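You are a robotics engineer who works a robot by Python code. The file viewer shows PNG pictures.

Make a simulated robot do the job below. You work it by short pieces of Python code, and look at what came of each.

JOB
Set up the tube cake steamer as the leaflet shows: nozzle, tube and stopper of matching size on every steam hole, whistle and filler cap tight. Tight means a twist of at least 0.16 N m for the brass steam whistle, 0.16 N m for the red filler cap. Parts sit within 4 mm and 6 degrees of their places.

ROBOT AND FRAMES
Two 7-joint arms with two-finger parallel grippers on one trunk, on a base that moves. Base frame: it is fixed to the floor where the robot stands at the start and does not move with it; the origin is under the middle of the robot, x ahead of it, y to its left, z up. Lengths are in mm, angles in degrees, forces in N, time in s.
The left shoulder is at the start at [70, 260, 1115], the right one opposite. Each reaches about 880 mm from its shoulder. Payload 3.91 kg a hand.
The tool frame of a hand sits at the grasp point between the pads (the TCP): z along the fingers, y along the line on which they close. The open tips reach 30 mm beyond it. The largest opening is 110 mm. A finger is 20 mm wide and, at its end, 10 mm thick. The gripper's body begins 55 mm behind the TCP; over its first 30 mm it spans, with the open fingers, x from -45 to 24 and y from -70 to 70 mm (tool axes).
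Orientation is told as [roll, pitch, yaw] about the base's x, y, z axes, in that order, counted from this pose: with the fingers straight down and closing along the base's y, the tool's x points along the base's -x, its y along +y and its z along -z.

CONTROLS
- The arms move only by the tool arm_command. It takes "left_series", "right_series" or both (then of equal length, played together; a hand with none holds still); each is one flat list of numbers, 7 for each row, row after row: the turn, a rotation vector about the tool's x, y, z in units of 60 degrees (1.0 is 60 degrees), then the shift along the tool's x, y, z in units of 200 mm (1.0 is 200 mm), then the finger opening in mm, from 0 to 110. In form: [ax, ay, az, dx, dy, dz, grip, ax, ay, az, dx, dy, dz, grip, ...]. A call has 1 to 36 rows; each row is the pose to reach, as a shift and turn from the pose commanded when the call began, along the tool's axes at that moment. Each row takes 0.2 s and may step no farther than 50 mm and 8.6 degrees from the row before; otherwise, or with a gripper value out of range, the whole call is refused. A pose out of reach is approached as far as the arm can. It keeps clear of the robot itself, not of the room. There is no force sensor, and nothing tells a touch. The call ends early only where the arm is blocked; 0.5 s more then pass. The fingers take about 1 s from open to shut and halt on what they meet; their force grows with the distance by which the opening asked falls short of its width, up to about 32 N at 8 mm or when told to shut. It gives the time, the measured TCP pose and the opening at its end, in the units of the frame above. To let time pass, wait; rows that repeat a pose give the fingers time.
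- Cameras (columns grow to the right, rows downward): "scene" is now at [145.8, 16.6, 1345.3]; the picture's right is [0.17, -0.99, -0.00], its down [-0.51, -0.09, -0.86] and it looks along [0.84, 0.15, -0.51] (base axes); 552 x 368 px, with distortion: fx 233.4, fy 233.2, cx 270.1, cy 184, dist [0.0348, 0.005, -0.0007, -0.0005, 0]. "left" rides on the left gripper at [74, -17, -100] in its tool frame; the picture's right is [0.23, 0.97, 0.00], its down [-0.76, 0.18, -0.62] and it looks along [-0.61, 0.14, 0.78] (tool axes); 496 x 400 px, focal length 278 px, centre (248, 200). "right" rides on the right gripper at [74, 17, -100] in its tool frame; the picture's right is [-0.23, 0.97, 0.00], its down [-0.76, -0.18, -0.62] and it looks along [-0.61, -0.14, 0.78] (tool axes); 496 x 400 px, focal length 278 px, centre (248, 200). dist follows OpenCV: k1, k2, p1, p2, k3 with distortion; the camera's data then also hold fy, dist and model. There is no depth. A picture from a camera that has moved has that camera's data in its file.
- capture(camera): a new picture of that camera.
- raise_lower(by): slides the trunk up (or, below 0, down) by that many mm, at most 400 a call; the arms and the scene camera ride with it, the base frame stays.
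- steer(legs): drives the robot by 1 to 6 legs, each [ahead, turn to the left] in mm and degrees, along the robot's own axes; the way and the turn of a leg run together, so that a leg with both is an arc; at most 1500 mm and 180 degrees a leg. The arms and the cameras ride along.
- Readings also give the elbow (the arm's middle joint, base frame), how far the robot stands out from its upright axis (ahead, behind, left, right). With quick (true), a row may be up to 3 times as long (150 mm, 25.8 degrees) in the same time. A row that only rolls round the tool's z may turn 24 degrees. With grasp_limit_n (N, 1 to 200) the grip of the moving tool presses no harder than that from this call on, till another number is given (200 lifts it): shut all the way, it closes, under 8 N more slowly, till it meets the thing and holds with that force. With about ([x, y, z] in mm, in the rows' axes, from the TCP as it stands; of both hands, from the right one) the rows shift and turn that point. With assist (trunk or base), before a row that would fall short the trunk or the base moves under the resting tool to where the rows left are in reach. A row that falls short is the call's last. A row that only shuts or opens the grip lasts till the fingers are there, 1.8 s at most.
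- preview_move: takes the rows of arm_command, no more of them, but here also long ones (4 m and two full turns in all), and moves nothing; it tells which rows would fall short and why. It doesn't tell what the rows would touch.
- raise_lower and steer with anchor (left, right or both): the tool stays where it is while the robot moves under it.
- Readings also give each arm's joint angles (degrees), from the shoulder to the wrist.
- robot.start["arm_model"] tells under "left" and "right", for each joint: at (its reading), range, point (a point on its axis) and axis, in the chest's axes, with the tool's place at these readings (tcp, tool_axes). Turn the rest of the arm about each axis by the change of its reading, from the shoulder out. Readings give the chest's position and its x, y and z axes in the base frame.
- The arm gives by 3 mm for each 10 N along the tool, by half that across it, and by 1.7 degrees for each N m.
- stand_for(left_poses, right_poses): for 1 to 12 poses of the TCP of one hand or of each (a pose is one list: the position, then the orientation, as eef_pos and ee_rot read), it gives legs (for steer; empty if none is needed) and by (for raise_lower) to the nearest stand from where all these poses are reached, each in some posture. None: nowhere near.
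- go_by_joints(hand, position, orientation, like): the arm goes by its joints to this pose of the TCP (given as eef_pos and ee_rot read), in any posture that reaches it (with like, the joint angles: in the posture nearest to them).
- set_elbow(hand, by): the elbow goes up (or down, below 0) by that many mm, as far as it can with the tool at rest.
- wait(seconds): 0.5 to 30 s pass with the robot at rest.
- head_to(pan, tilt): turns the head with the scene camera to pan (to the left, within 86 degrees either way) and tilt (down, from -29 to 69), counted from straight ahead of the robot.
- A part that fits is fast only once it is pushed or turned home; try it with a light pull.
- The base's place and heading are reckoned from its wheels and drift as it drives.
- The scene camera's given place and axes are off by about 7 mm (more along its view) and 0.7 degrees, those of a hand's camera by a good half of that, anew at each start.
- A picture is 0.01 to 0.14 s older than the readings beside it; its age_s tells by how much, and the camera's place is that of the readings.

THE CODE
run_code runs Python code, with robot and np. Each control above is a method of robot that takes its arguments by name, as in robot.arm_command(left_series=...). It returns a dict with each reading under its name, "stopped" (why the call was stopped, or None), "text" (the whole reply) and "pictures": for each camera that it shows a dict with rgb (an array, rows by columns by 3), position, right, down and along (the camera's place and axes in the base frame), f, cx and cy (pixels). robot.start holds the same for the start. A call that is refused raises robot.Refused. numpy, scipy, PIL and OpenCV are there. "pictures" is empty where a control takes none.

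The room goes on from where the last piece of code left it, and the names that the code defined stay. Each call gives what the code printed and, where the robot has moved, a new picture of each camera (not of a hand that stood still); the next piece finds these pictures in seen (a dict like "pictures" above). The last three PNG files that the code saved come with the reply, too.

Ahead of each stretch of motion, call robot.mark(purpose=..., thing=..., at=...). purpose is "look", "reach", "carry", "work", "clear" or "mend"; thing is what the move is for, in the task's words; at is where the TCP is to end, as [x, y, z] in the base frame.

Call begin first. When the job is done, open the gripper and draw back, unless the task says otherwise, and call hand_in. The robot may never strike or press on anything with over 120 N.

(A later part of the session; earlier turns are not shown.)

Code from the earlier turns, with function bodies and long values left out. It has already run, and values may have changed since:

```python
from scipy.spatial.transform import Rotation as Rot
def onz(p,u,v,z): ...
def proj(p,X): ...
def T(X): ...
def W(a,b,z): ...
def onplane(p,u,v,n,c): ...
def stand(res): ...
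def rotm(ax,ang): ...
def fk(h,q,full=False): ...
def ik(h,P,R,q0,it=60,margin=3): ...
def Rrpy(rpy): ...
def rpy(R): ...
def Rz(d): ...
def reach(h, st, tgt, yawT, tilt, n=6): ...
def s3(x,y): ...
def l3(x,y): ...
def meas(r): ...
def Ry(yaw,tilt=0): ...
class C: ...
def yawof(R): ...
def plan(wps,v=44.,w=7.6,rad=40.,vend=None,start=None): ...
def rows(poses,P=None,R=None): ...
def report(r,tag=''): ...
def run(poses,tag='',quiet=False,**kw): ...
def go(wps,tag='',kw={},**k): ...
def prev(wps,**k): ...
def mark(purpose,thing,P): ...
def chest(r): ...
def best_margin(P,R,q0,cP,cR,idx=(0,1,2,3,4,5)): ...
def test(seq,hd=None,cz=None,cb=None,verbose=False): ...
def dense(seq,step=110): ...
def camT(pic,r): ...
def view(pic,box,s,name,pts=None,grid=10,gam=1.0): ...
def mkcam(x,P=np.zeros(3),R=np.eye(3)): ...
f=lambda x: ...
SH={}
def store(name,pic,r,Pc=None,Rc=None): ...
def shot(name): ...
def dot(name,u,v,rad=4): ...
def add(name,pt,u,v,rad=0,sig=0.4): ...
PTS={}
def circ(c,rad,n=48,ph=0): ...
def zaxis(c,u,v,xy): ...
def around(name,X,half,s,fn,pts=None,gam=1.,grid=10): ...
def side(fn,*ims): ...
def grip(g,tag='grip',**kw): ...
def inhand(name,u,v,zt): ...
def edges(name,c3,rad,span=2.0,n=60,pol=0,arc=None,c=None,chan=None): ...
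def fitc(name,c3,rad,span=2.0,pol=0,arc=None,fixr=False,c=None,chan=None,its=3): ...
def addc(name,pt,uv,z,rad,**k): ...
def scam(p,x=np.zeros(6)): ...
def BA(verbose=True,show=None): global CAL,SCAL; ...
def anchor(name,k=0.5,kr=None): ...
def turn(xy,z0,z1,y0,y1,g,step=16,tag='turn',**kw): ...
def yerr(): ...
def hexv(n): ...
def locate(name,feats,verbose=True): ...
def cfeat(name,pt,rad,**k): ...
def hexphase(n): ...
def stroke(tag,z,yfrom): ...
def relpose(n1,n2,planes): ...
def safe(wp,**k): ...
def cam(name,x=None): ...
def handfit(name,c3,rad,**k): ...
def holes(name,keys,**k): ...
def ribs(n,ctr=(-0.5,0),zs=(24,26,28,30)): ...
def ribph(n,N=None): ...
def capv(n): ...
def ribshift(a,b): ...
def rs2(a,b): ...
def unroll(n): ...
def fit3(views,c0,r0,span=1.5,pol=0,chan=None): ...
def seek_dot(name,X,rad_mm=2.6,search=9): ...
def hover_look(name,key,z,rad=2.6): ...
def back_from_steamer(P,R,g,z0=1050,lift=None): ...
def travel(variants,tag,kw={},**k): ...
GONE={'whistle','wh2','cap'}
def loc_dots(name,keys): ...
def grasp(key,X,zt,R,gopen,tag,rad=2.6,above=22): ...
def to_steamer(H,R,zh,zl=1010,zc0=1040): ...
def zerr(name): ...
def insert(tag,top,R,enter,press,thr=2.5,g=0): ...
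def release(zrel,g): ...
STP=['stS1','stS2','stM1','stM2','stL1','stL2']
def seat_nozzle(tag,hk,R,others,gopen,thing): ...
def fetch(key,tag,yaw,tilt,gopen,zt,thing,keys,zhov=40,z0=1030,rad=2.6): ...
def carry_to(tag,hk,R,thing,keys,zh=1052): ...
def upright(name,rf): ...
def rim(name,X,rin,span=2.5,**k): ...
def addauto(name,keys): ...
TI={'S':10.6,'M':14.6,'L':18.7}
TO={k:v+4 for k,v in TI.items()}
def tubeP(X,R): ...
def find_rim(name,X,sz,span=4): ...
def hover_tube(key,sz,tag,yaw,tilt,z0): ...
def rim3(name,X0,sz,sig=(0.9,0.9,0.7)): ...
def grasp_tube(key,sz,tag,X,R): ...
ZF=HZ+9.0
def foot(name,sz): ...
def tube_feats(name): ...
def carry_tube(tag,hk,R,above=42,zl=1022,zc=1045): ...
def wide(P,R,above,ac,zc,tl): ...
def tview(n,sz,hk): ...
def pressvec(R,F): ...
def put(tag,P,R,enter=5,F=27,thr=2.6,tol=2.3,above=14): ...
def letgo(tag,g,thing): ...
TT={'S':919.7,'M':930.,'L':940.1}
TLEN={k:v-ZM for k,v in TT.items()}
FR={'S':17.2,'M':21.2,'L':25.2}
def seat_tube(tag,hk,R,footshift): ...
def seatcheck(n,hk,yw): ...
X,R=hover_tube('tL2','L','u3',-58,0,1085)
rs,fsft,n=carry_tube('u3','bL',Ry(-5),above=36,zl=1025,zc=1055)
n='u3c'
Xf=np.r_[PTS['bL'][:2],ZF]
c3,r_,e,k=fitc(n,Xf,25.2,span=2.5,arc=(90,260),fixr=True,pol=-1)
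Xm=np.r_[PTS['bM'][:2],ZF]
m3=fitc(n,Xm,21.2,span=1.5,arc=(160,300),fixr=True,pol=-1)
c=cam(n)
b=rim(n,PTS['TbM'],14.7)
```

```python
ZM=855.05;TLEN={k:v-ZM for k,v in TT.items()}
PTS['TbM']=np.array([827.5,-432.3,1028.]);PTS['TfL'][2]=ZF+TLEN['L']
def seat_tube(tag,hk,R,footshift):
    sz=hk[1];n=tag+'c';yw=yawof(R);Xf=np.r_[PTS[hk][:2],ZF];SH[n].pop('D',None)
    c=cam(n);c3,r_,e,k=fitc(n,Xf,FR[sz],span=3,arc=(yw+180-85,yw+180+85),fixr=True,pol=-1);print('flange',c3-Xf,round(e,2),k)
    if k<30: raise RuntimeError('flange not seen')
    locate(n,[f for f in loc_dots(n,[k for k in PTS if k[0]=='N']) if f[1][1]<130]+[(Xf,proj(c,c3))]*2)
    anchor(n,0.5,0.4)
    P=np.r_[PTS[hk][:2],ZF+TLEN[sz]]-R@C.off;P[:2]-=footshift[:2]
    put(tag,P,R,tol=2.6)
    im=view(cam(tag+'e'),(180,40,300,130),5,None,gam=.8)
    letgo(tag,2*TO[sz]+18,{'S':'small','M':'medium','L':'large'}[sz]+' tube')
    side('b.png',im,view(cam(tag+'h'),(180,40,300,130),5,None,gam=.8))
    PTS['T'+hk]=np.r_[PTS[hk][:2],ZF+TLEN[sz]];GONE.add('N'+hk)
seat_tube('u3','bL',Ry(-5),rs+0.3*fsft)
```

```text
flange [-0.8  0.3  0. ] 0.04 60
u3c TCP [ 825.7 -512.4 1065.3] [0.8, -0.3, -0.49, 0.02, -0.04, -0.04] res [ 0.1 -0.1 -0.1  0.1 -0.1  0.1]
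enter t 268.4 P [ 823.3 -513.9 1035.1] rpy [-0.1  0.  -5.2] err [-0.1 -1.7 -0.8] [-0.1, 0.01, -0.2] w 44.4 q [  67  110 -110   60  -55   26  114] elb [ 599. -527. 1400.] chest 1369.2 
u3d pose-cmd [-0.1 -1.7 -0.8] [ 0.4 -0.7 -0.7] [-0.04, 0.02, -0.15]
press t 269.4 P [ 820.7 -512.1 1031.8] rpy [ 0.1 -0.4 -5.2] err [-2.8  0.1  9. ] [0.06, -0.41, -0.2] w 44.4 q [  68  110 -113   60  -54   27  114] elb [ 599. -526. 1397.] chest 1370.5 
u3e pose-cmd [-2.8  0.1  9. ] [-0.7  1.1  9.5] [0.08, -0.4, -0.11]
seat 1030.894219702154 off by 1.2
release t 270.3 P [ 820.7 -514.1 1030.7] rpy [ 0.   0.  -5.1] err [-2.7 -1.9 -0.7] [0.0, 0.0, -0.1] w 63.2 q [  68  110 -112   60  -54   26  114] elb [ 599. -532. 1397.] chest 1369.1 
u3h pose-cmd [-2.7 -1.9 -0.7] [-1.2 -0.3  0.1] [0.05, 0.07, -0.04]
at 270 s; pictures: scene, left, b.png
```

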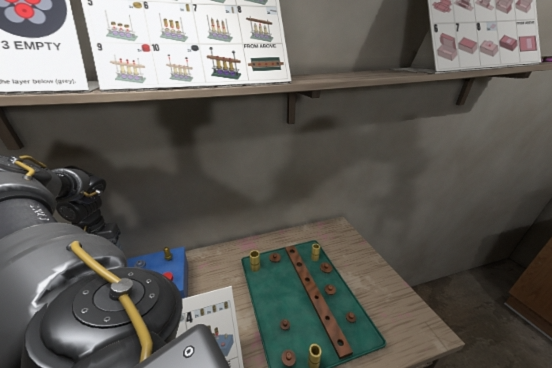

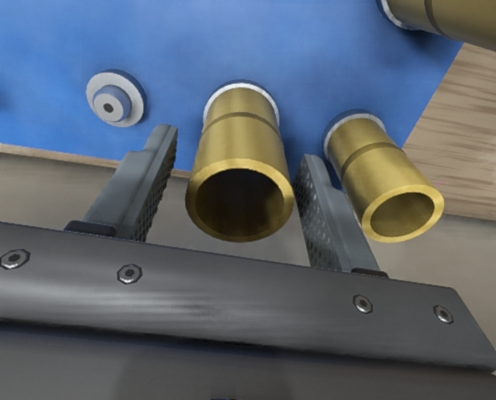

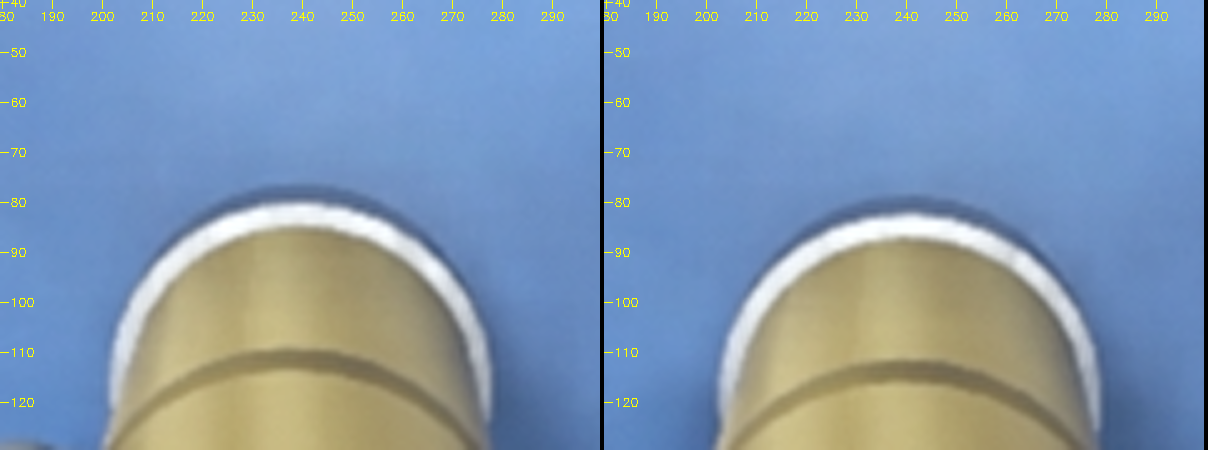

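```python
def back_from_steamer(P,R,g,z0=1050,lift=None):
    out=[]
    for zc,ac in [(1045,720),(1025,740),(1010,770),(1060,700)]:
        z1=lift or z0
        wp=[((C.P[0],C.P[1],z1),None,None)]
        if C.P[1]>-650: wp+=[((745,max(C.P[1]-120,-690),z1),Ry(-25),g)]
        wp+=[((ac,-880,min(zc,z1)),Ry(max(-90,yawof(C.R)/2-20)),g)]
        if P[0]<560: wp+=[((600,min(P[1],-1020),1010),Ry(max(yawof(R),-100)*.8),g),((P[0]+20,min(P[1],-1000),max(P[2]+15,985)),R,g)]
        else: wp+=[((P[0]+(ac-P[0])*.12,P[1]+30,1005),R,g)]
        wp+=[(P,R,g)];out.append(wp)
    return out
def to_steamer(H,R,zh,zl=1010,zc0=1040):
    out=[];P0_=C.P.copy();y0=yawof(C.R);y1=yawof(R);tl=-rpy(R)[1]
    for zc,ac in [(zc0,730),(zc0-15,750),(zc0-25,780),(zc0+15,700),(zc0-30,720)]:
        wp=[((P0_[0],P0_[1],zl),C.R,0)]
        if P0_[0]<560 and P0_[1]>-1100: wp+=[((590,-1015,zl+10),Ry(y0*.75+y1*.25,tl),0)]
        wp+=[((ac,-880,zc),Ry(y0*.4+y1*.6,tl),0)]
        if H[0]>780: wp+=[((752,-690,max(zh-5,zc)),R,0)]
        wp+=[((H[0],H[1],zh),R,0)];out.append(wp)
    return out
X,R=hover_tube('tS2','S','u4',-88,0,1085)
grasp_tube('tS2','S','u4',X,R)
rs,fsft,n=carry_tube('u4','fS',Ry(-10),above=38,zl=1000,zc=1040)
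tview('u4c','S','fS')
assert np.linalg.norm(rs)<1.5 and np.linalg.norm(fsft)<1.5
seat_tube('u4','fS',Ry(-10),rs+0.3*fsft)
```

```text
to tS2 t 275.7 P [  387.8 -1042.6   967.3] rpy [  0.2  -0.1 -88. ] err [-3.1 -0.3 -0.4] [-0.09, -0.2, 0.0] w 49.4 q [  81   40 -110  122  -71  -19  153] elb [ 591. -955. 1309.] chest 1369.1 
u4 pose-cmd [-3.1 -0.3 -0.4] [-1.6 -0.1  0.9] [-0.09, -0.16, 0.02]
tS2 (array([  390.8, -1042.3,   919.7]), np.float64(10.721609484908285), 0.028193006323851577, 60) map [  390.9 -1042.3   919.7]
down t 277.2 P [  388.5 -1042.2   912.8] rpy [  0.2   0.  -88.1] err [-2.3  0.1  1.1] [0.01, -0.2, -0.1] w 47.5 q [  74   39 -111  114  -66  -24  146] elb [ 583. -951. 1270.] chest 1369.1 
u4a pose-cmd [-2.3  0.1  1.1] [-0.7  0.4  1. ] [0.09, -0.21, -0.1]
before closing [-0.1  0.4  0.2] 10.763323794012393 60
grip t 278.2 P [  388.3 -1042.6   912.5] rpy [  0.2   0.  -88.1] err [-2.5 -0.3  0.8] [0.01, -0.2, -0.1] w 28.8 q [  74   39 -111  114  -66  -24  146] elb [ 583. -951. 1270.] chest 1369.1 
u4b pose-cmd [-2.5 -0.3  0.8] [-0.9  0.   0.8] [0.1, -0.21, -0.1]
in hand [ 0.7 -0.  -7.6] 10.73041737681536 60 w 28.8
to fS t 283.3 P [ 732.2 -508.9 1046.7] rpy [ -0.2  -0.1 -10.1] err [ 1.5 -0.4 -1.3] [-0.21, -0.06, -0.1] w 28.8 q [  76  126 -107   86  -63   10  112] elb [ 524. -449. 1411.] chest 1374.2 
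u4c pose-cmd [ 1.5 -0.4 -1.3] [ 2.2  0.4 -1. ] [-0.25, -0.07, -0.01]
4
u4c TCP [ 732.7 -508.7 1046.3] [0.06, -0.13, -0.55, 0.04, -0.24, 0.26] res [-2.9  1.  -0.  -0.6  1.5 -0.2  1.1 -0.2]
rim shift [-0.3  0.   0.3] 49 foot shift [-0.4  0.4  0. ] 0.06 53
flange [-0.1 -1.6  0. ] 0.05 60
u4c TCP [ 733.5 -508.6 1045.7] [0.9, -0.05, -1.14, 0.26, 0.02, 0.03] res [-3.5  0.7  0.2  0.   1.7 -0.4  1.7 -0.4]
enter t 284.8 P [ 731.3 -508.4 1014.5] rpy [ -0.2  -0.1 -10.1] err [ 0.1  0.3 -0.5] [-0.21, -0.06, -0.1] w 28.8 q [  80  125 -114   85  -59    8  112] elb [ 531. -452. 1394.] chest 1374.2 
u4d pose-cmd [ 0.1  0.3 -0.5] [ 1.8  0.6 -1.1] [-0.24, -0.0, -0.07]
press t 285.6 P [ 729.7 -509.5 1012. ] rpy [ 0.  -0.6 -9.9] err [-1.5 -0.7 10.1] [-0.1, -0.59, 0.1] w 28.8 q [  81  124 -115   84  -58    8  112] elb [ 533. -454. 1393.] chest 1374.0 
u4e pose-cmd [-1.5 -0.7 10.1] [ 0.4  1.2 10.6] [-0.06, -0.47, 0.12]
seat 1009.9676442488906 off by 2.2
release t 287.1 P [ 730.3 -509.2 1011. ] rpy [ -0.1  -0.1 -10.3] err [-0.8 -0.5  0.5] [-0.12, -0.08, -0.3] w 47.7 q [  81  124 -114   85  -58    8  112] elb [ 530. -454. 1393.] chest 1373.8 
u4h pose-cmd [-0.8 -0.5  0.5] [ 0.2  0.2 -0.2] [-0.13, 0.09, -0.32]
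at 287 s; pictures: scene, left, a.png, b.png
```

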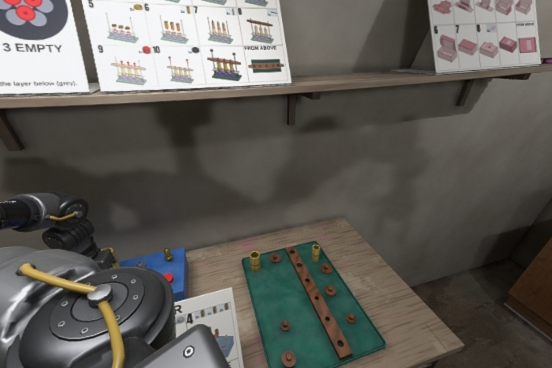

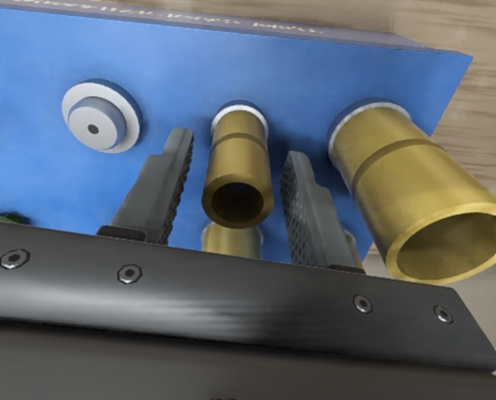

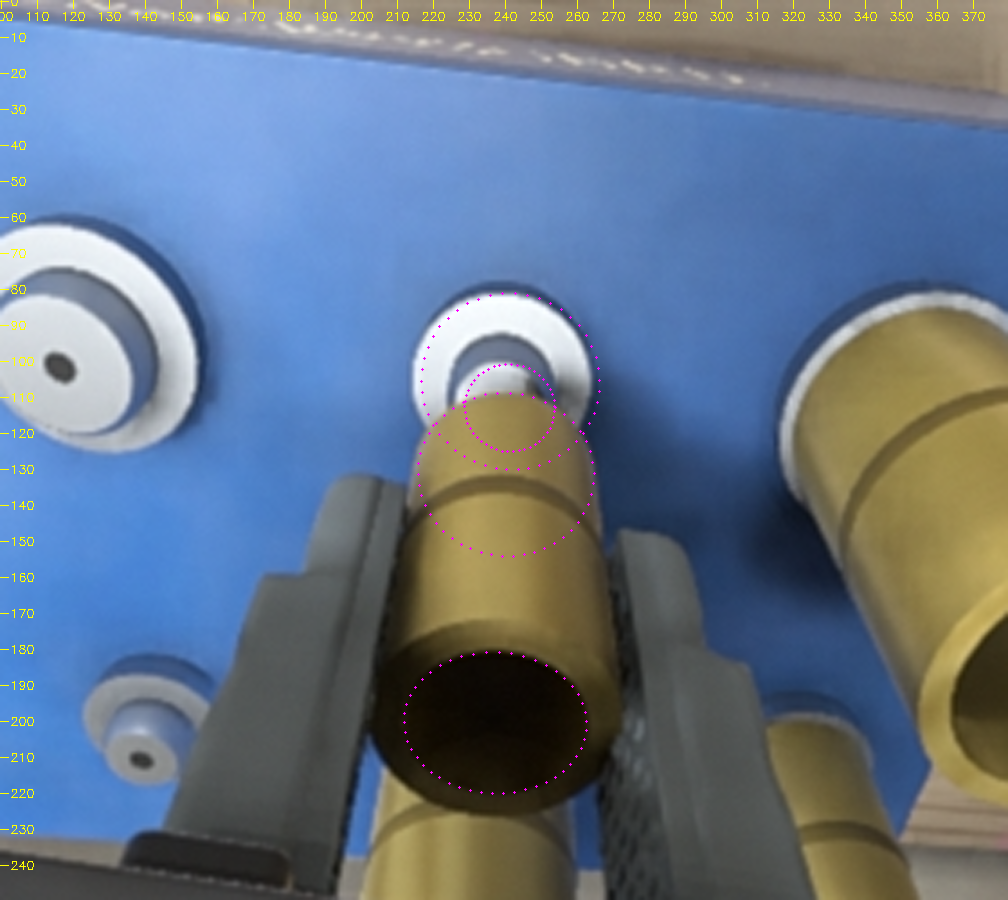

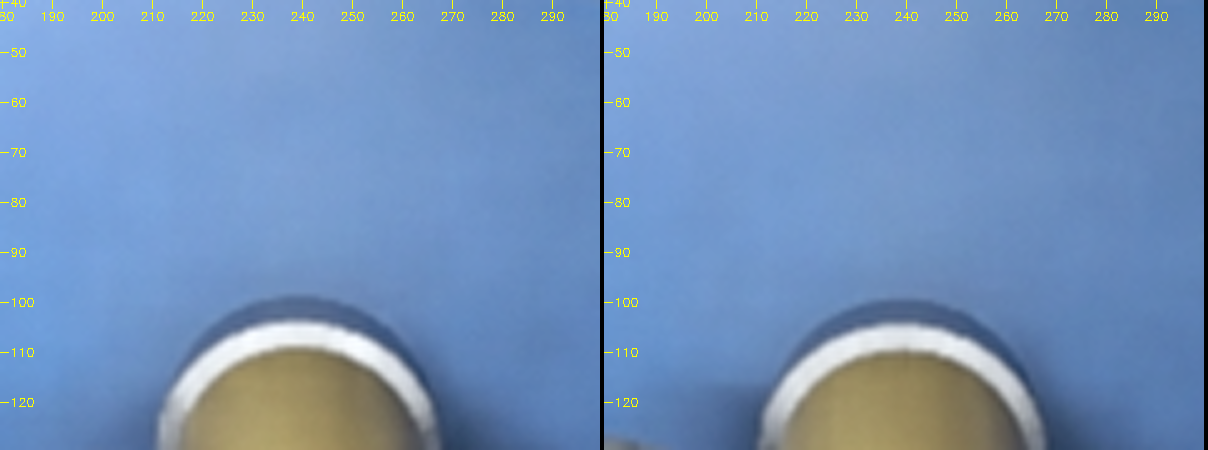

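```python
def ann(n,hk,yw):
    sz=hk[1];Xf=np.r_[PTS[hk][:2],ZF];arc=(yw+180-85,yw+180+85)
    a=fitc(n,Xf,FR[sz],span=2.2,arc=arc,pol=-1,chan=[1,.7,0]);b=fitc(n,a[0],a[1]-2.6,span=1.6,arc=arc,pol=1,chan=[0,.3,1])
    print(n,'flange',a[0][:2].round(2).tolist(),round(a[1],2),a[3],'foot-flange',(b[0]-a[0])[:2].round(2).tolist(),round(b[1],2),b[3])
for n,hk,yw in [('u4d','fS',-10),('u4e','fS',-10),('u4h','fS',-10),('u3e','bL',-5),('u3h','bL',-5),('u2e','fL',-5),('u2h','fL',-5)]: ann(n,hk,yw)
X,R=hover_tube('tS1','S','u5',-48,14,1070)
grasp_tube('tS1','S','u5',X,R)
GONE.add('NbS')
rs,fsft,n=carry_tube('u5','bS',Ry(0,14),above=38,zl=1000,zc=1040)
tview('u5c','S','bS')
```

```text
u4d flange [731.11, -508.65] 17.14 60 foot-flange [2.26, 0.15] 15.2 60
u4e flange [730.82, -508.64] 17.23 60 foot-flange [0.6, 0.24] 15.02 60
u4h flange [730.29, -509.13] 17.24 60 foot-flange [0.67, 0.23] 15.08 60
u3e flange [822.72, -511.61] 25.2 60 foot-flange [0.43, 0.2] 23.08 56
u3h flange [822.89, -512.5] 25.16 60 foot-flange [0.37, 0.17] 23.05 56
u2e flange [733.4, -428.39] 24.95 60 foot-flange [0.88, 0.31] 22.87 57
u2h flange [733.63, -428.78] 25.22 60 foot-flange [0.55, 0.3] 23.08 59
to tS1 t 291.9 P [  709.1 -1221.4   966.3] rpy [ -0.2 -14.  -48.3] err [-1.2 -0.1 -1. ] [-0.13, 0.14, -0.35] w 48.3 q [ 75  37 -90  38 -62  -6 113] elb [ 572. -965. 1288.] chest 1371.9 
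u5 pose-cmd [-1.2 -0.1 -1. ] [-1.2 -0.2  0.9] [-0.11, 0.15, -0.24]
tS1 (array([  712. , -1222.8,   919.7]), np.float64(10.787609330222944), 0.04303426750511008, 60) map [  712.3 -1223.5   919.7]
down t 293.3 P [  708.3 -1222.3   911.1] rpy [ -0.3 -14.  -48.3] err [-1.9 -1.3 -0.2] [-0.19, 0.22, -0.37] w 47.6 q [ 70  28 -94  19 -55   3 106] elb [ 530. -999. 1249.] chest 1371.9 
u5a pose-cmd [-1.9 -1.3 -0.2] [-0.2  0.3  0.5] [-0.12, 0.22, -0.3]
before closing [-0.4  0.3  0.3] 10.800467638097128 54
grip t 294.2 P [  709.  -1221.8   912.1] rpy [ -0.2 -14.  -48.3] err [-1.2 -0.9  0.8] [-0.13, 0.14, -0.35] w 28.9 q [ 70  28 -94  19 -55   3 106] elb [  532. -1001.  1250.] chest 1371.9 
u5b pose-cmd [-1.2 -0.9  0.8] [-0.9 -0.1  2.2] [-0.11, 0.2, -0.27]
in hand [-4.8  0.  -6.9] 10.767564423199909 45 w 28.9
to bS t 298.7 P [ 815.9 -592.4 1047.3] rpy [  0.1 -14.   -0.2] err [-2.3 -0.2 -0.4] [0.1, -0.0, -0.18] w 28.9 q [  61  116 -101   88  -43    3  138] elb [ 577. -505. 1436.] chest 1371.9 
u5c pose-cmd [-2.3 -0.2 -0.4] [-0.1 -0.5  0.7] [0.07, 0.07, -0.11]
1
u5c TCP [ 817.5 -593.7 1047.2] [0.55, -1.18, -0.65, -0.02, -0.0, -0.02] res [-0.1 -0. ]
rim shift [-0.2  0.   0.1] 56 foot shift [-0.7 -0.2  0. ] 0.1 60
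at 299 s; pictures: scene, left, a.png
```

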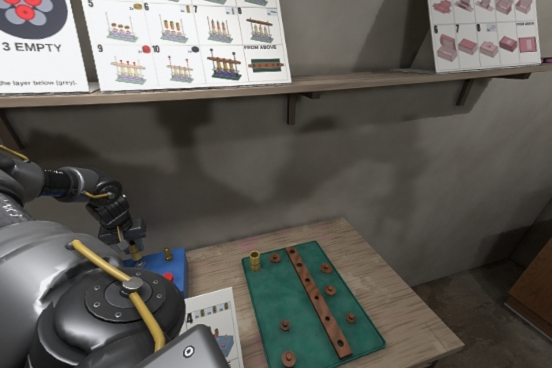

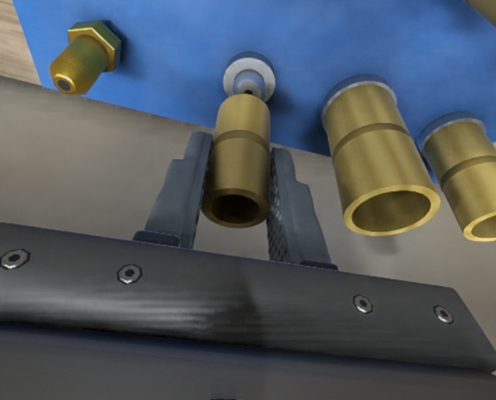

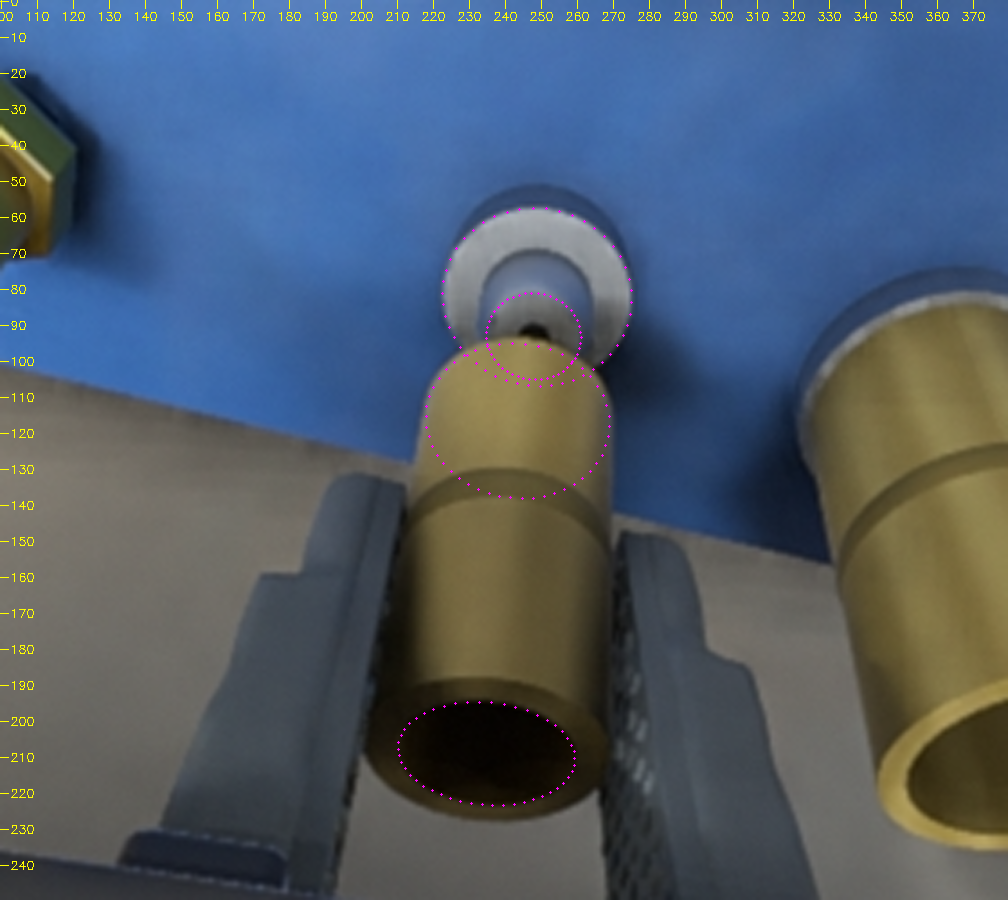

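```python
ann('u5c','bL',35);ann('u4h','fL',55);ann('u3h','bM',45)
tag='u5';hk='bS';R=Ry(0,14);n='u5c';Xf=np.r_[PTS[hk][:2],ZF]
c=cam(n);c3,r_,e,k=fitc(n,Xf,17.2,span=2,arc=(95,265),fixr=True,pol=-1);SH[n].pop('D');locate(n,[(Xf,proj(c,c3))]*2)
anchor(n,0.5,0.4)
P=np.r_[PTS[hk][:2],ZF+TLEN['S']]-R@C.off;P[:2]-=(rs+0.3*fsft)[:2]
put(tag,P,R,tol=3);ann('u5d','bS',0);ann('u5e','bS',0)
go([(P+pressvec(R,44),R,0)],'harder',v=5);shot('u5f');ann('u5f','bS',0);foot('u5e','S');foot('u5f','S')
side('b.png',*[view(cam(n),(205,70,285,130),6,None,gam=.8) for n in ('u5d','u5e','u5f')])
```

```text
u5c flange [823.96, -512.39] 25.11 59 foot-flange [0.24, 0.3] 23.1 58
u4h flange [733.0, -428.47] 25.31 60 foot-flange [-0.06, 0.1] 22.73 51
u3h flange [826.71, -432.33] 21.12 60 foot-flange [0.76, 0.43] 18.95 58
u5c TCP [ 817.4 -593.6 1048. ] [0.39, -1.07, 0.13, -0.04, -0.01, -0.0] res [-0.  0. -0.  0.]
enter t 300.3 P [ 817.8 -591.7 1014.4] rpy [ -0.  -13.9   0. ] err [-0.9  0.5 -0.3] [-0.0, 0.1, 0.0] w 28.9 q [  63  114 -108   86  -38    3  138] elb [ 589. -512. 1422.] chest 1373.2 
u5d pose-cmd [-0.9  0.5 -0.3] [-1.8  0.3  1.6] [-0.02, 0.11, -0.01]
press t 301.2 P [ 817.8 -591.7 1011. ] rpy [ -0.  -14.4   0.1] err [-1.8  0.5  9.1] [0.0, -0.4, 0.1] w 28.9 q [  64  113 -110   85  -36    3  139] elb [ 590. -519. 1417.] chest 1372.8 
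u5e pose-cmd [-1.8  0.5  9.1] [-1.1 -0.1  8.9] [-0.04, -0.34, 0.12]
seat 1009.7188043254024 off by 1.1
u5d flange [820.79, -592.15] 17.26 60 foot-flange [2.72, 0.09] 15.98 29
u5e flange [821.51, -592.48] 17.22 60 foot-flange [0.38, 0.65] 15.02 55
harder t 301.8 P [ 817.8 -591.6 1010.8] rpy [ -0.1 -14.5   0.2] err [-2.4  0.5 13.9] [-0.1, -0.5, 0.18] w 29.0 q [  64  112 -110   85  -36    3  139] elb [ 589. -517. 1414.] chest 1373.5 
u5f pose-cmd [-2.4  0.5 13.9] [-2.6  1.3 14.2] [-0.12, -0.53, 0.18]
u5f flange [821.37, -591.83] 17.24 60 foot-flange [0.33, 0.64] 15.0 55
rim shift [-0.4 -0.1  0.2] 54 foot shift [-0.5 -0.2  0. ] 0.05 59
rim shift [-0.4 -0.1  0.3] 54 foot shift [-0.5 -0.2  0. ] 0.03 58
at 302 s; pictures: scene, right, left, b.png
```

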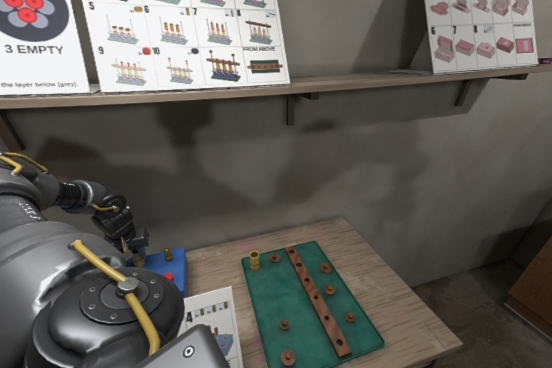

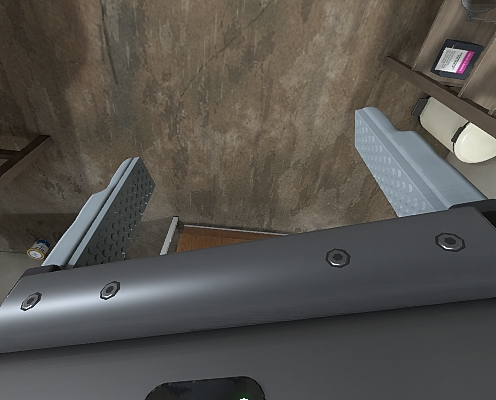

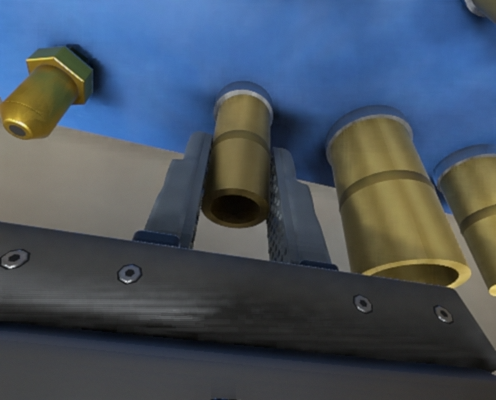

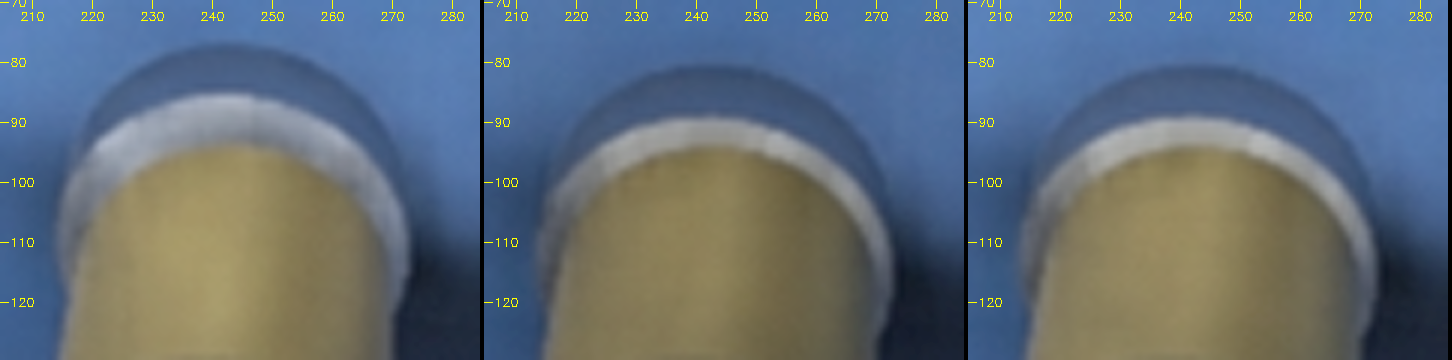

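```python
letgo('u5',47,'small tube');PTS['TbS']=np.r_[PTS['bS'][:2],ZF+TLEN['S']]
X,R=hover_tube('tM2','M','u6',-35,0,1068)
grasp_tube('tM2','M','u6',X,R)
GONE.add('NfM')
rs,fsft,n=carry_tube('u6','fM',Ry(-15),above=38,zl=1000,zc=1048)
tview('u6c','M','fM')
assert np.linalg.norm(rs)<1.5 and np.linalg.norm(fsft)<1.5
seat_tube('u6','fM',Ry(-15),rs+0.3*fsft);ann('u6h','fM',-15)
```

```text
release t 303.1 P [ 817.  -591.7 1010.2] rpy [  0.1 -14.1  -0. ] err [-1.7  0.4 -0. ] [0.1, -0.1, 0.02] w 47.0 q [  63  113 -109   86  -37    2  139] elb [ 588. -516. 1418.] chest 1373.1 
u5h pose-cmd [-1.7  0.4 -0. ] [-0.6  0.4  1.6] [0.14, -0.06, 0.1]
to tM2 t 306.7 P [ 747.3 -980.4  978. ] rpy [  0.1  -0.2 -34.9] err [ 0.3 -0.4  0. ] [-0.03, -0.22, 0.1] w 57.7 q [ 62  68 -74  70 -77  -6 126] elb [ 655. -773. 1299.] chest 1372.9 
u6 pose-cmd [ 0.3 -0.4  0. ] [1.6 1.5 0.4] [0.01, -0.14, 0.21]
tM2 (array([ 748.4, -981.9,  930. ]), np.float64(14.762709649996435), 0.027951128453739926, 60) map [ 747. -980.  930.]
down t 308.2 P [ 746.5 -981.1  923.1] rpy [  0.1   0.  -34.9] err [-2.   0.8  1.1] [0.08, -0.06, 0.1] w 55.8 q [ 56  64 -75  63 -70  -5 122] elb [ 644. -786. 1274.] chest 1372.9 
u6a pose-cmd [-2.   0.8  1.1] [0.  1.2 1.9] [0.08, -0.04, 0.07]
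before closing [0.1 1.  0.6] 14.79360059966666 49
grip t 309.6 P [ 746.5 -981.1  922.9] rpy [  0.1   0.  -34.9] err [-1.9  0.8  0.9] [0.08, -0.06, 0.1] w 36.4 q [ 56  64 -75  63 -70  -5 122] elb [ 646. -787. 1273.] chest 1372.9 
u6b pose-cmd [-1.9  0.8  0.9] [0.2 1.2 1.7] [0.1, -0.03, 0.07]
in hand [-0.4  0.  -7.6] 14.732710757642268 38 w 36.4
to fM t 313.1 P [ 726.6 -587.9 1056.8] rpy [ -0.1   0.  -15.1] err [-0.1  0.5 -1.4] [-0.1, 0.03, -0.1] w 36.4 q [  57  121 -100   99  -50   10  126] elb [ 558. -495. 1464.] chest 1378.7 
u6c pose-cmd [-0.1  0.5 -1.4] [ 0.7  0.8 -1.2] [-0.08, -0.01, -0.1]
1
u6c TCP [ 726.2 -588.1 1056.3] [-0.76, -0.35, -0.62, -0.02, 0.01, 0.02] res [-0.  -0.1]
rim shift [-0.1 -0.   0.2] 44 foot shift [-0.1  0.2  0. ] 0.11 50
flange [-0.7  0.2  0. ] 0.04 60
u6c TCP [ 727.5 -587.9 1057.1] [0.59, -0.16, 0.22, -0.01, -0.02, 0.0] res [-0.  0. -0.  0.]
enter t 314.6 P [ 726.1 -588.1 1024.2] rpy [ -0.1  -0.1 -15.2] err [-0.7  0.4 -1. ] [-0.12, -0.07, -0.2] w 36.4 q [  60  118 -106   97  -46    9  126] elb [ 570. -496. 1444.] chest 1375.8 
u6d pose-cmd [-0.7  0.4 -1. ] [1.1 0.1 0.4] [-0.07, 0.02, -0.19]
press t 315.5 P [ 724.5 -587.1 1021.7] rpy [  0.2  -0.3 -15.1] err [-2.3  1.4  9.6] [0.12, -0.34, -0.1] w 36.4 q [  60  118 -107   96  -45    9  127] elb [ 571. -503. 1443.] chest 1376.1 
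u6e pose-cmd [-2.3  1.4  9.6] [-0.4  0.5  9.6] [0.03, -0.29, -0.07]
seat 1020.239110025777 off by 1.5
release t 316.9 P [ 724.9 -588.9 1020.1] rpy [  0.2   0.2 -15.1] err [-1.9 -0.4 -0.6] [0.25, 0.14, -0.1] w 55.3 q [  60  118 -106   97  -46    9  127] elb [ 566. -498. 1440.] chest 1374.5 
u6h pose-cmd [-1.9 -0.4 -0.6] [ 0.2 -0.7  0.4] [0.21, 0.18, -0.09]
u6h flange [726.02, -588.55] 21.17 60 foot-flange [0.22, -0.35] 19.08 54
at 317 s; pictures: scene, right, left, a.png, b.png
```

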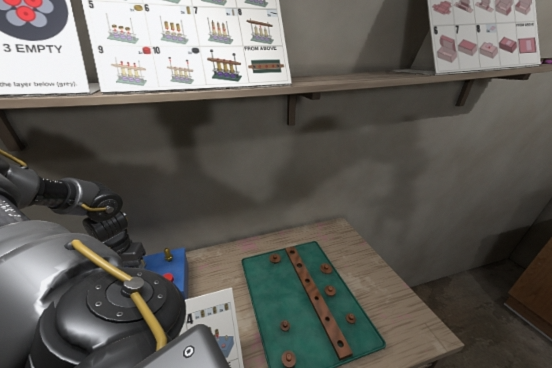

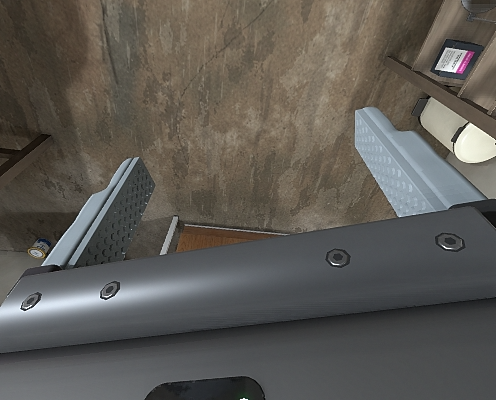

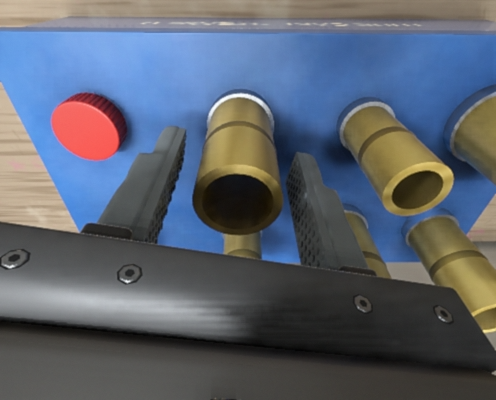

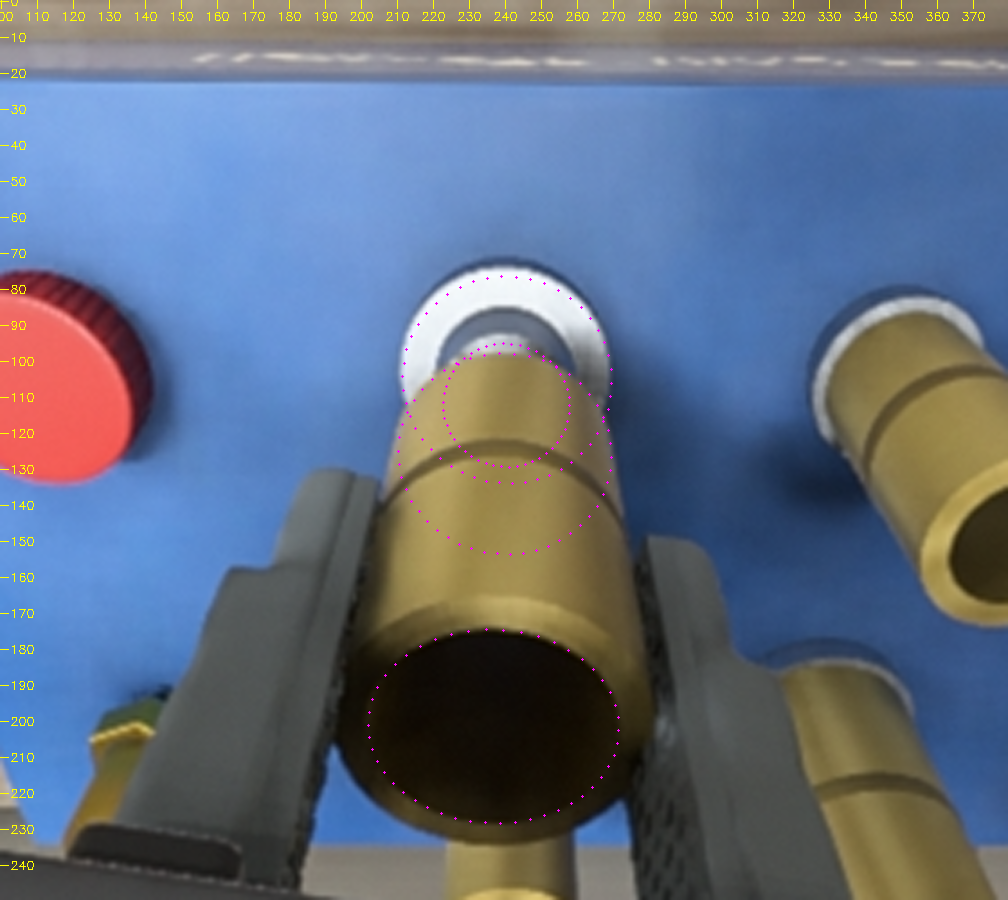

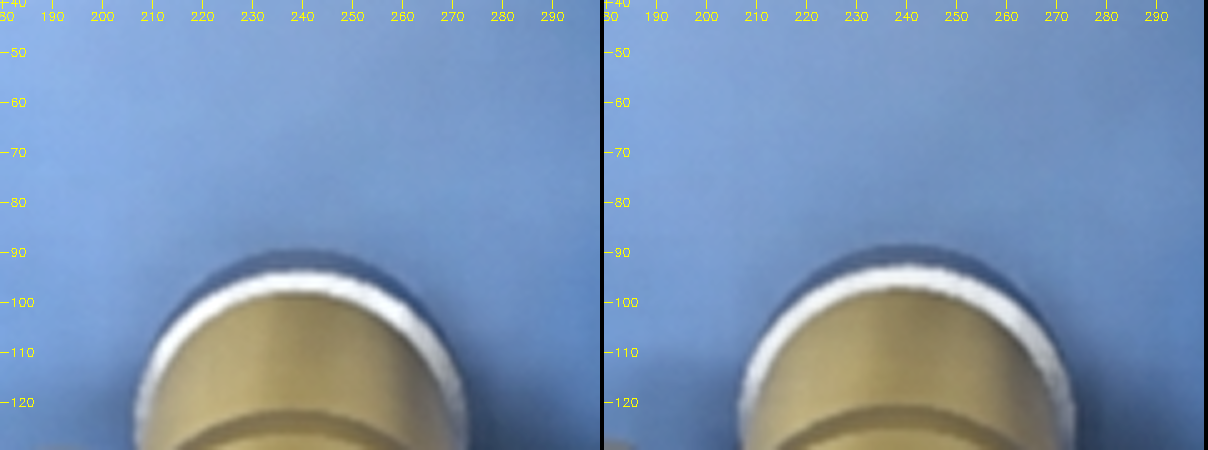

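```python
PTS['TfM']=np.r_[PTS['fM'][:2],ZF+TLEN['M']]
ims=[]
for k,n,rf,vs in [('stS1','n2',15.2,['w2','w3','w5','n2']),('stL1','n5',23.2,['w1','n5']),('stM2','u2',23.2,['n5','n6'])]:
    p=PTS[k]
    a=fit3(vs,p,6.2,span=1.0);b=fit3(vs,np.r_[p[:2],868],rf,span=1.5);print(k,p,a,b)
    ims.append(around(n,p-[0,0,12],42,5.5,None,[circ(a[0][:3],a[0][3],24),circ(b[0][:3],b[0][3]),circ(b[0][:3],7.5,24),circ(b[0][:3]-[0,0,4],b[0][3]),circ(np.r_[p[:2],855],rf-5)],.7))
side('a.png',*ims)
side('b.png',view(cam('n2b'),(0,95,70,170),8,None,gam=.6),view(cam('c3'),(0,20,70,135),6,None,gam=.6),view(cam('u2'),(225,200,280,245),10,None,gam=.6))
```

```text
stS1 [  455.9 -1207.2   881.9] (array([  455.9, -1207.2,   881.6,     6. ]), np.float64(0.07)) (array([  455.9, -1207.2,   867.7,    15. ]), np.float64(0.09))
stL1 [  647.2 -1235.6   881.7] (array([  647.2, -1235.6,   881.6,     6. ]), np.float64(0.17)) (array([  647.2, -1235.6,   867.8,    23.2]), np.float64(0.15))
stM2 [  762.9 -1067.7   879.5] (array([  762.9, -1067.7,   879.5,     6.1]), np.float64(0.13)) (array([  762.9, -1067.7,   865.1,    23.4]), np.float64(0.08))
at 317 s; pictures: a.png, b.png
```

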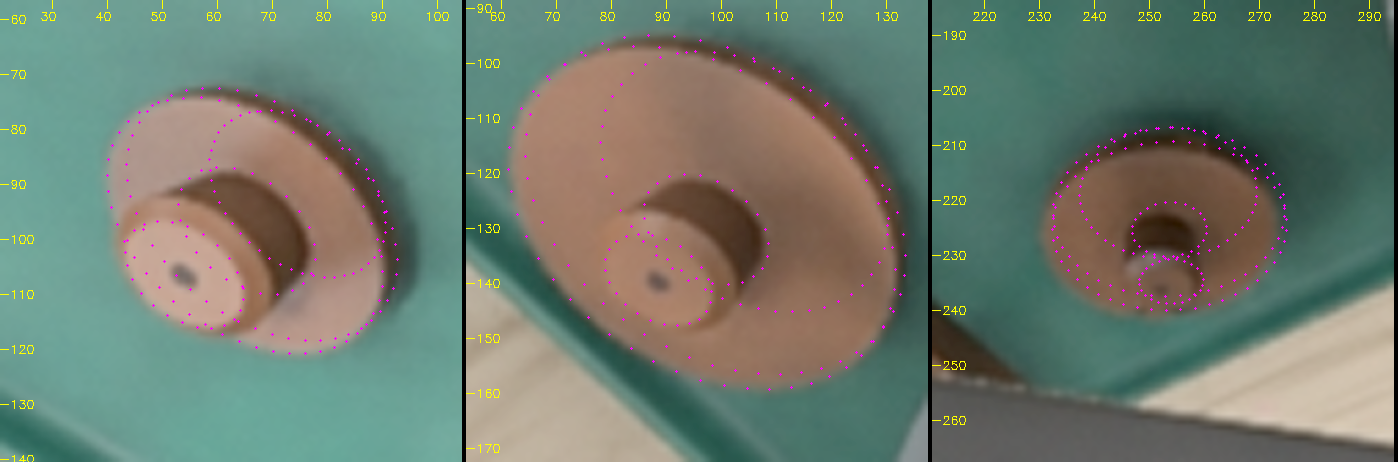

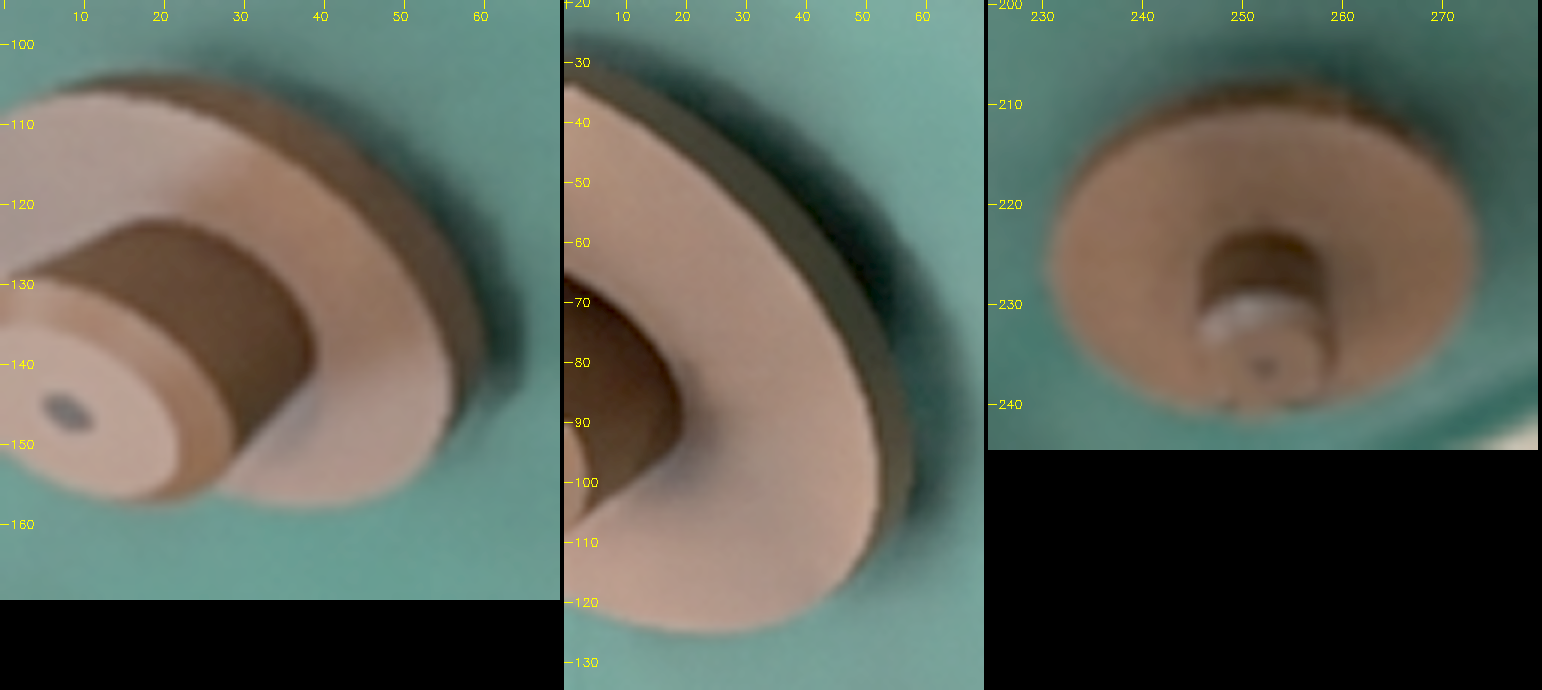

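```python
for k in STP: PTS[k][2]=881.7
PTS['stM2'][:2]=[761.8,-1067.7];PTS['stL2'][:2]=[420.3,-981.5]
SR={'S':15.1,'M':19.2,'L':23.25};SNAME={'S':'small','M':'medium','L':'large'}
def fetch_st(key,sz,tag,yaw,tilt,z0):
    fetch(key,tag,yaw,tilt,30,868.9+10*np.sin(np.radians(tilt)),SNAME[sz]+' stopper',STP,zhov=42,z0=z0,rad=1.4)
    assert 12<C.r['left_width']<16.5
    c=cam(tag);print('disc',fitc(tag,np.r_[PTS[key][:2],867.8],SR[sz],span=3))
def st_inhand(name,sz):
    c=cam(name);s=SH[name];P=s['P']+s.get('D',np.zeros(6))[:3];Rr=Rot.from_rotvec(np.radians(s.get('D',np.zeros(6))[3:])).as_matrix()@s['R']
    X0=P+Rr@C.off;d=dot(name,*C.dot,5);X=onz(c,*d,X0[2]);yw=yawof(s['R'])
    c3,r_,e,n=fitc(name,X-[0,0,13.9],SR[sz],span=1.3,arc=(yw+180-60,yw+180+60),fixr=True,pol=-1);print('dot slip',d-C.dot,'disc-dot',c3-X,round(e,2),n);return c3-X0+[0,0,13.9]
def st_ways(P,R,zh):
    out=[];P0_=C.P.copy();y0=yawof(C.R);y1=yawof(R);tl=-rpy(R)[1];zo=max(zh,1088)
    for zc,ac,a2 in [(1035,740,760),(1020,760,775),(1035,780,800),(1050,720,740),(1010,790,815),(1050,810,820)]:
        wp=[((P0_[0],P0_[1],960),C.R,0)]
        if P0_[0]<560 and P0_[1]>-1100: wp+=[((590,-1015,990),Ry(y0*.75+y1*.25,tl),0)]
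        wp+=[((ac,-880,zc),Ry(y0*.4+y1*.6,tl),0),((a2,-700,zo if P[1]>-560 else max(zh,1070)),Ry(y0*.15+y1*.85,tl),0)]
        if P[1]>-560: wp+=[((P[0]*.6+a2*.4,P[1]-50,max(zh,1098)),R,0)]
        wp+=[((P[0],P[1],zh),R,0)];out.append(wp)
    return out
def carry_st(tag,hk,R,above=36):
    sz=hk[1];top=PTS['T'+hk]+[0,0,17.8];P=top-R@C.off
    mark('carry',SNAME[sz]+' stopper',P)
    for wp in st_ways(P,R,P[2]+above):
        if safe(wp+[(P-[0,0,8],R,0)],rad=50,vend=9): go(wp,'to '+hk,rad=50,vend=9);break
    else: raise RuntimeError('no way')
    n=tag+'c';shot(n);yw=yawof(R);X=PTS['T'+hk];c=cam(n)
    c3,r_,e,k=fitc(n,X,TI[sz]+.05,span=3,arc=(yw+180-50,yw+180+50),fixr=True,pol=1,chan=[.7,.7,0]);print('rim',c3-X,round(e,2),k)
    sh=st_inhand(n,sz);s=SH[n];Xs=s['P']+s['R']@C.off
    view(c,(130,40,350,220),4.5,'a.png',proj(c,np.vstack([circ(c3,TI[sz]),circ(c3,TO[sz]+.2),circ(Xs-[0,0,13.9],SR[sz])])))
    return c3,k,sh
fetch_st('stM1','M','p1',-58,0,1072)
c3,k,sh=carry_st('p1','bM',Ry(5))
```

```text
to stM1 t 321.2 P [  561.  -1198.3   940.3] rpy [  0.   -0.2 -58.1] err [-0.2  1.  -0.6] [-0.17, -0.11, -0.1] w 32.1 q [  78   35 -102   62  -69   -1  131] elb [ 566. -983. 1289.] chest 1370.0 
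p1 pose-cmd [-0.2  1.  -0.6] [0.3 0.5 0.1] [-0.13, -0.15, -0.08]
stM1 seen at [  561.1 -1198.6   881.7] map [  561.2 -1199.2   881.7]
down t 322.7 P [  561.1 -1199.6   899. ] rpy [  0.   -0.1 -58.1] err [-0.  -0.7  0.1] [-0.08, -0.05, -0.1] w 30.4 q [  73   32 -102   55  -65    0  128] elb [ 550. -986. 1264.] chest 1368.8 
p1a pose-cmd [-0.  -0.7  0.1] [-0.1 -0.9  0.6] [-0.01, -0.09, -0.12]
before closing [-0.2 -0.7  0. ]
grip t 323.5 P [  560.9 -1199.4   899. ] rpy [  0.1  -0.1 -58.1] err [-0.3 -0.5  0.1] [-0.03, -0.14, -0.1] w 14.0 q [  73   32 -102   55  -65    0  128] elb [ 550. -986. 1264.] chest 1368.8 
p1b pose-cmd [-0.3 -0.5  0.1] [-0.3 -0.8  0.6] [0.02, -0.15, -0.12]
in hand [-1.3  4.7 17.4] [246.9 174. ]
disc (array([  561. , -1198.5,   867.8]), np.float64(19.074413614344486), 0.06069196957523282, 60)
to bM t 328.9 P [ 825.2 -437.5 1099.8] rpy [0.3 0.1 5.1] err [-1.4 -0.4  0.6] [0.29, 0.13, 0.1] w 14.0 q [  55  112 -108   50  -55   41  115] elb [ 594. -528. 1426.] chest 1368.4 
p1c pose-cmd [-1.4 -0.4  0.6] [-0.9  1.3  0.7] [0.24, 0.16, 0.11]
rim [0.4 1.3 0. ] 0.05 58
dot slip [-1.4  6.7] disc-dot [  0.9  -0.7 -13.9] 0.21 17
at 329 s; pictures: scene, left, a.png
```

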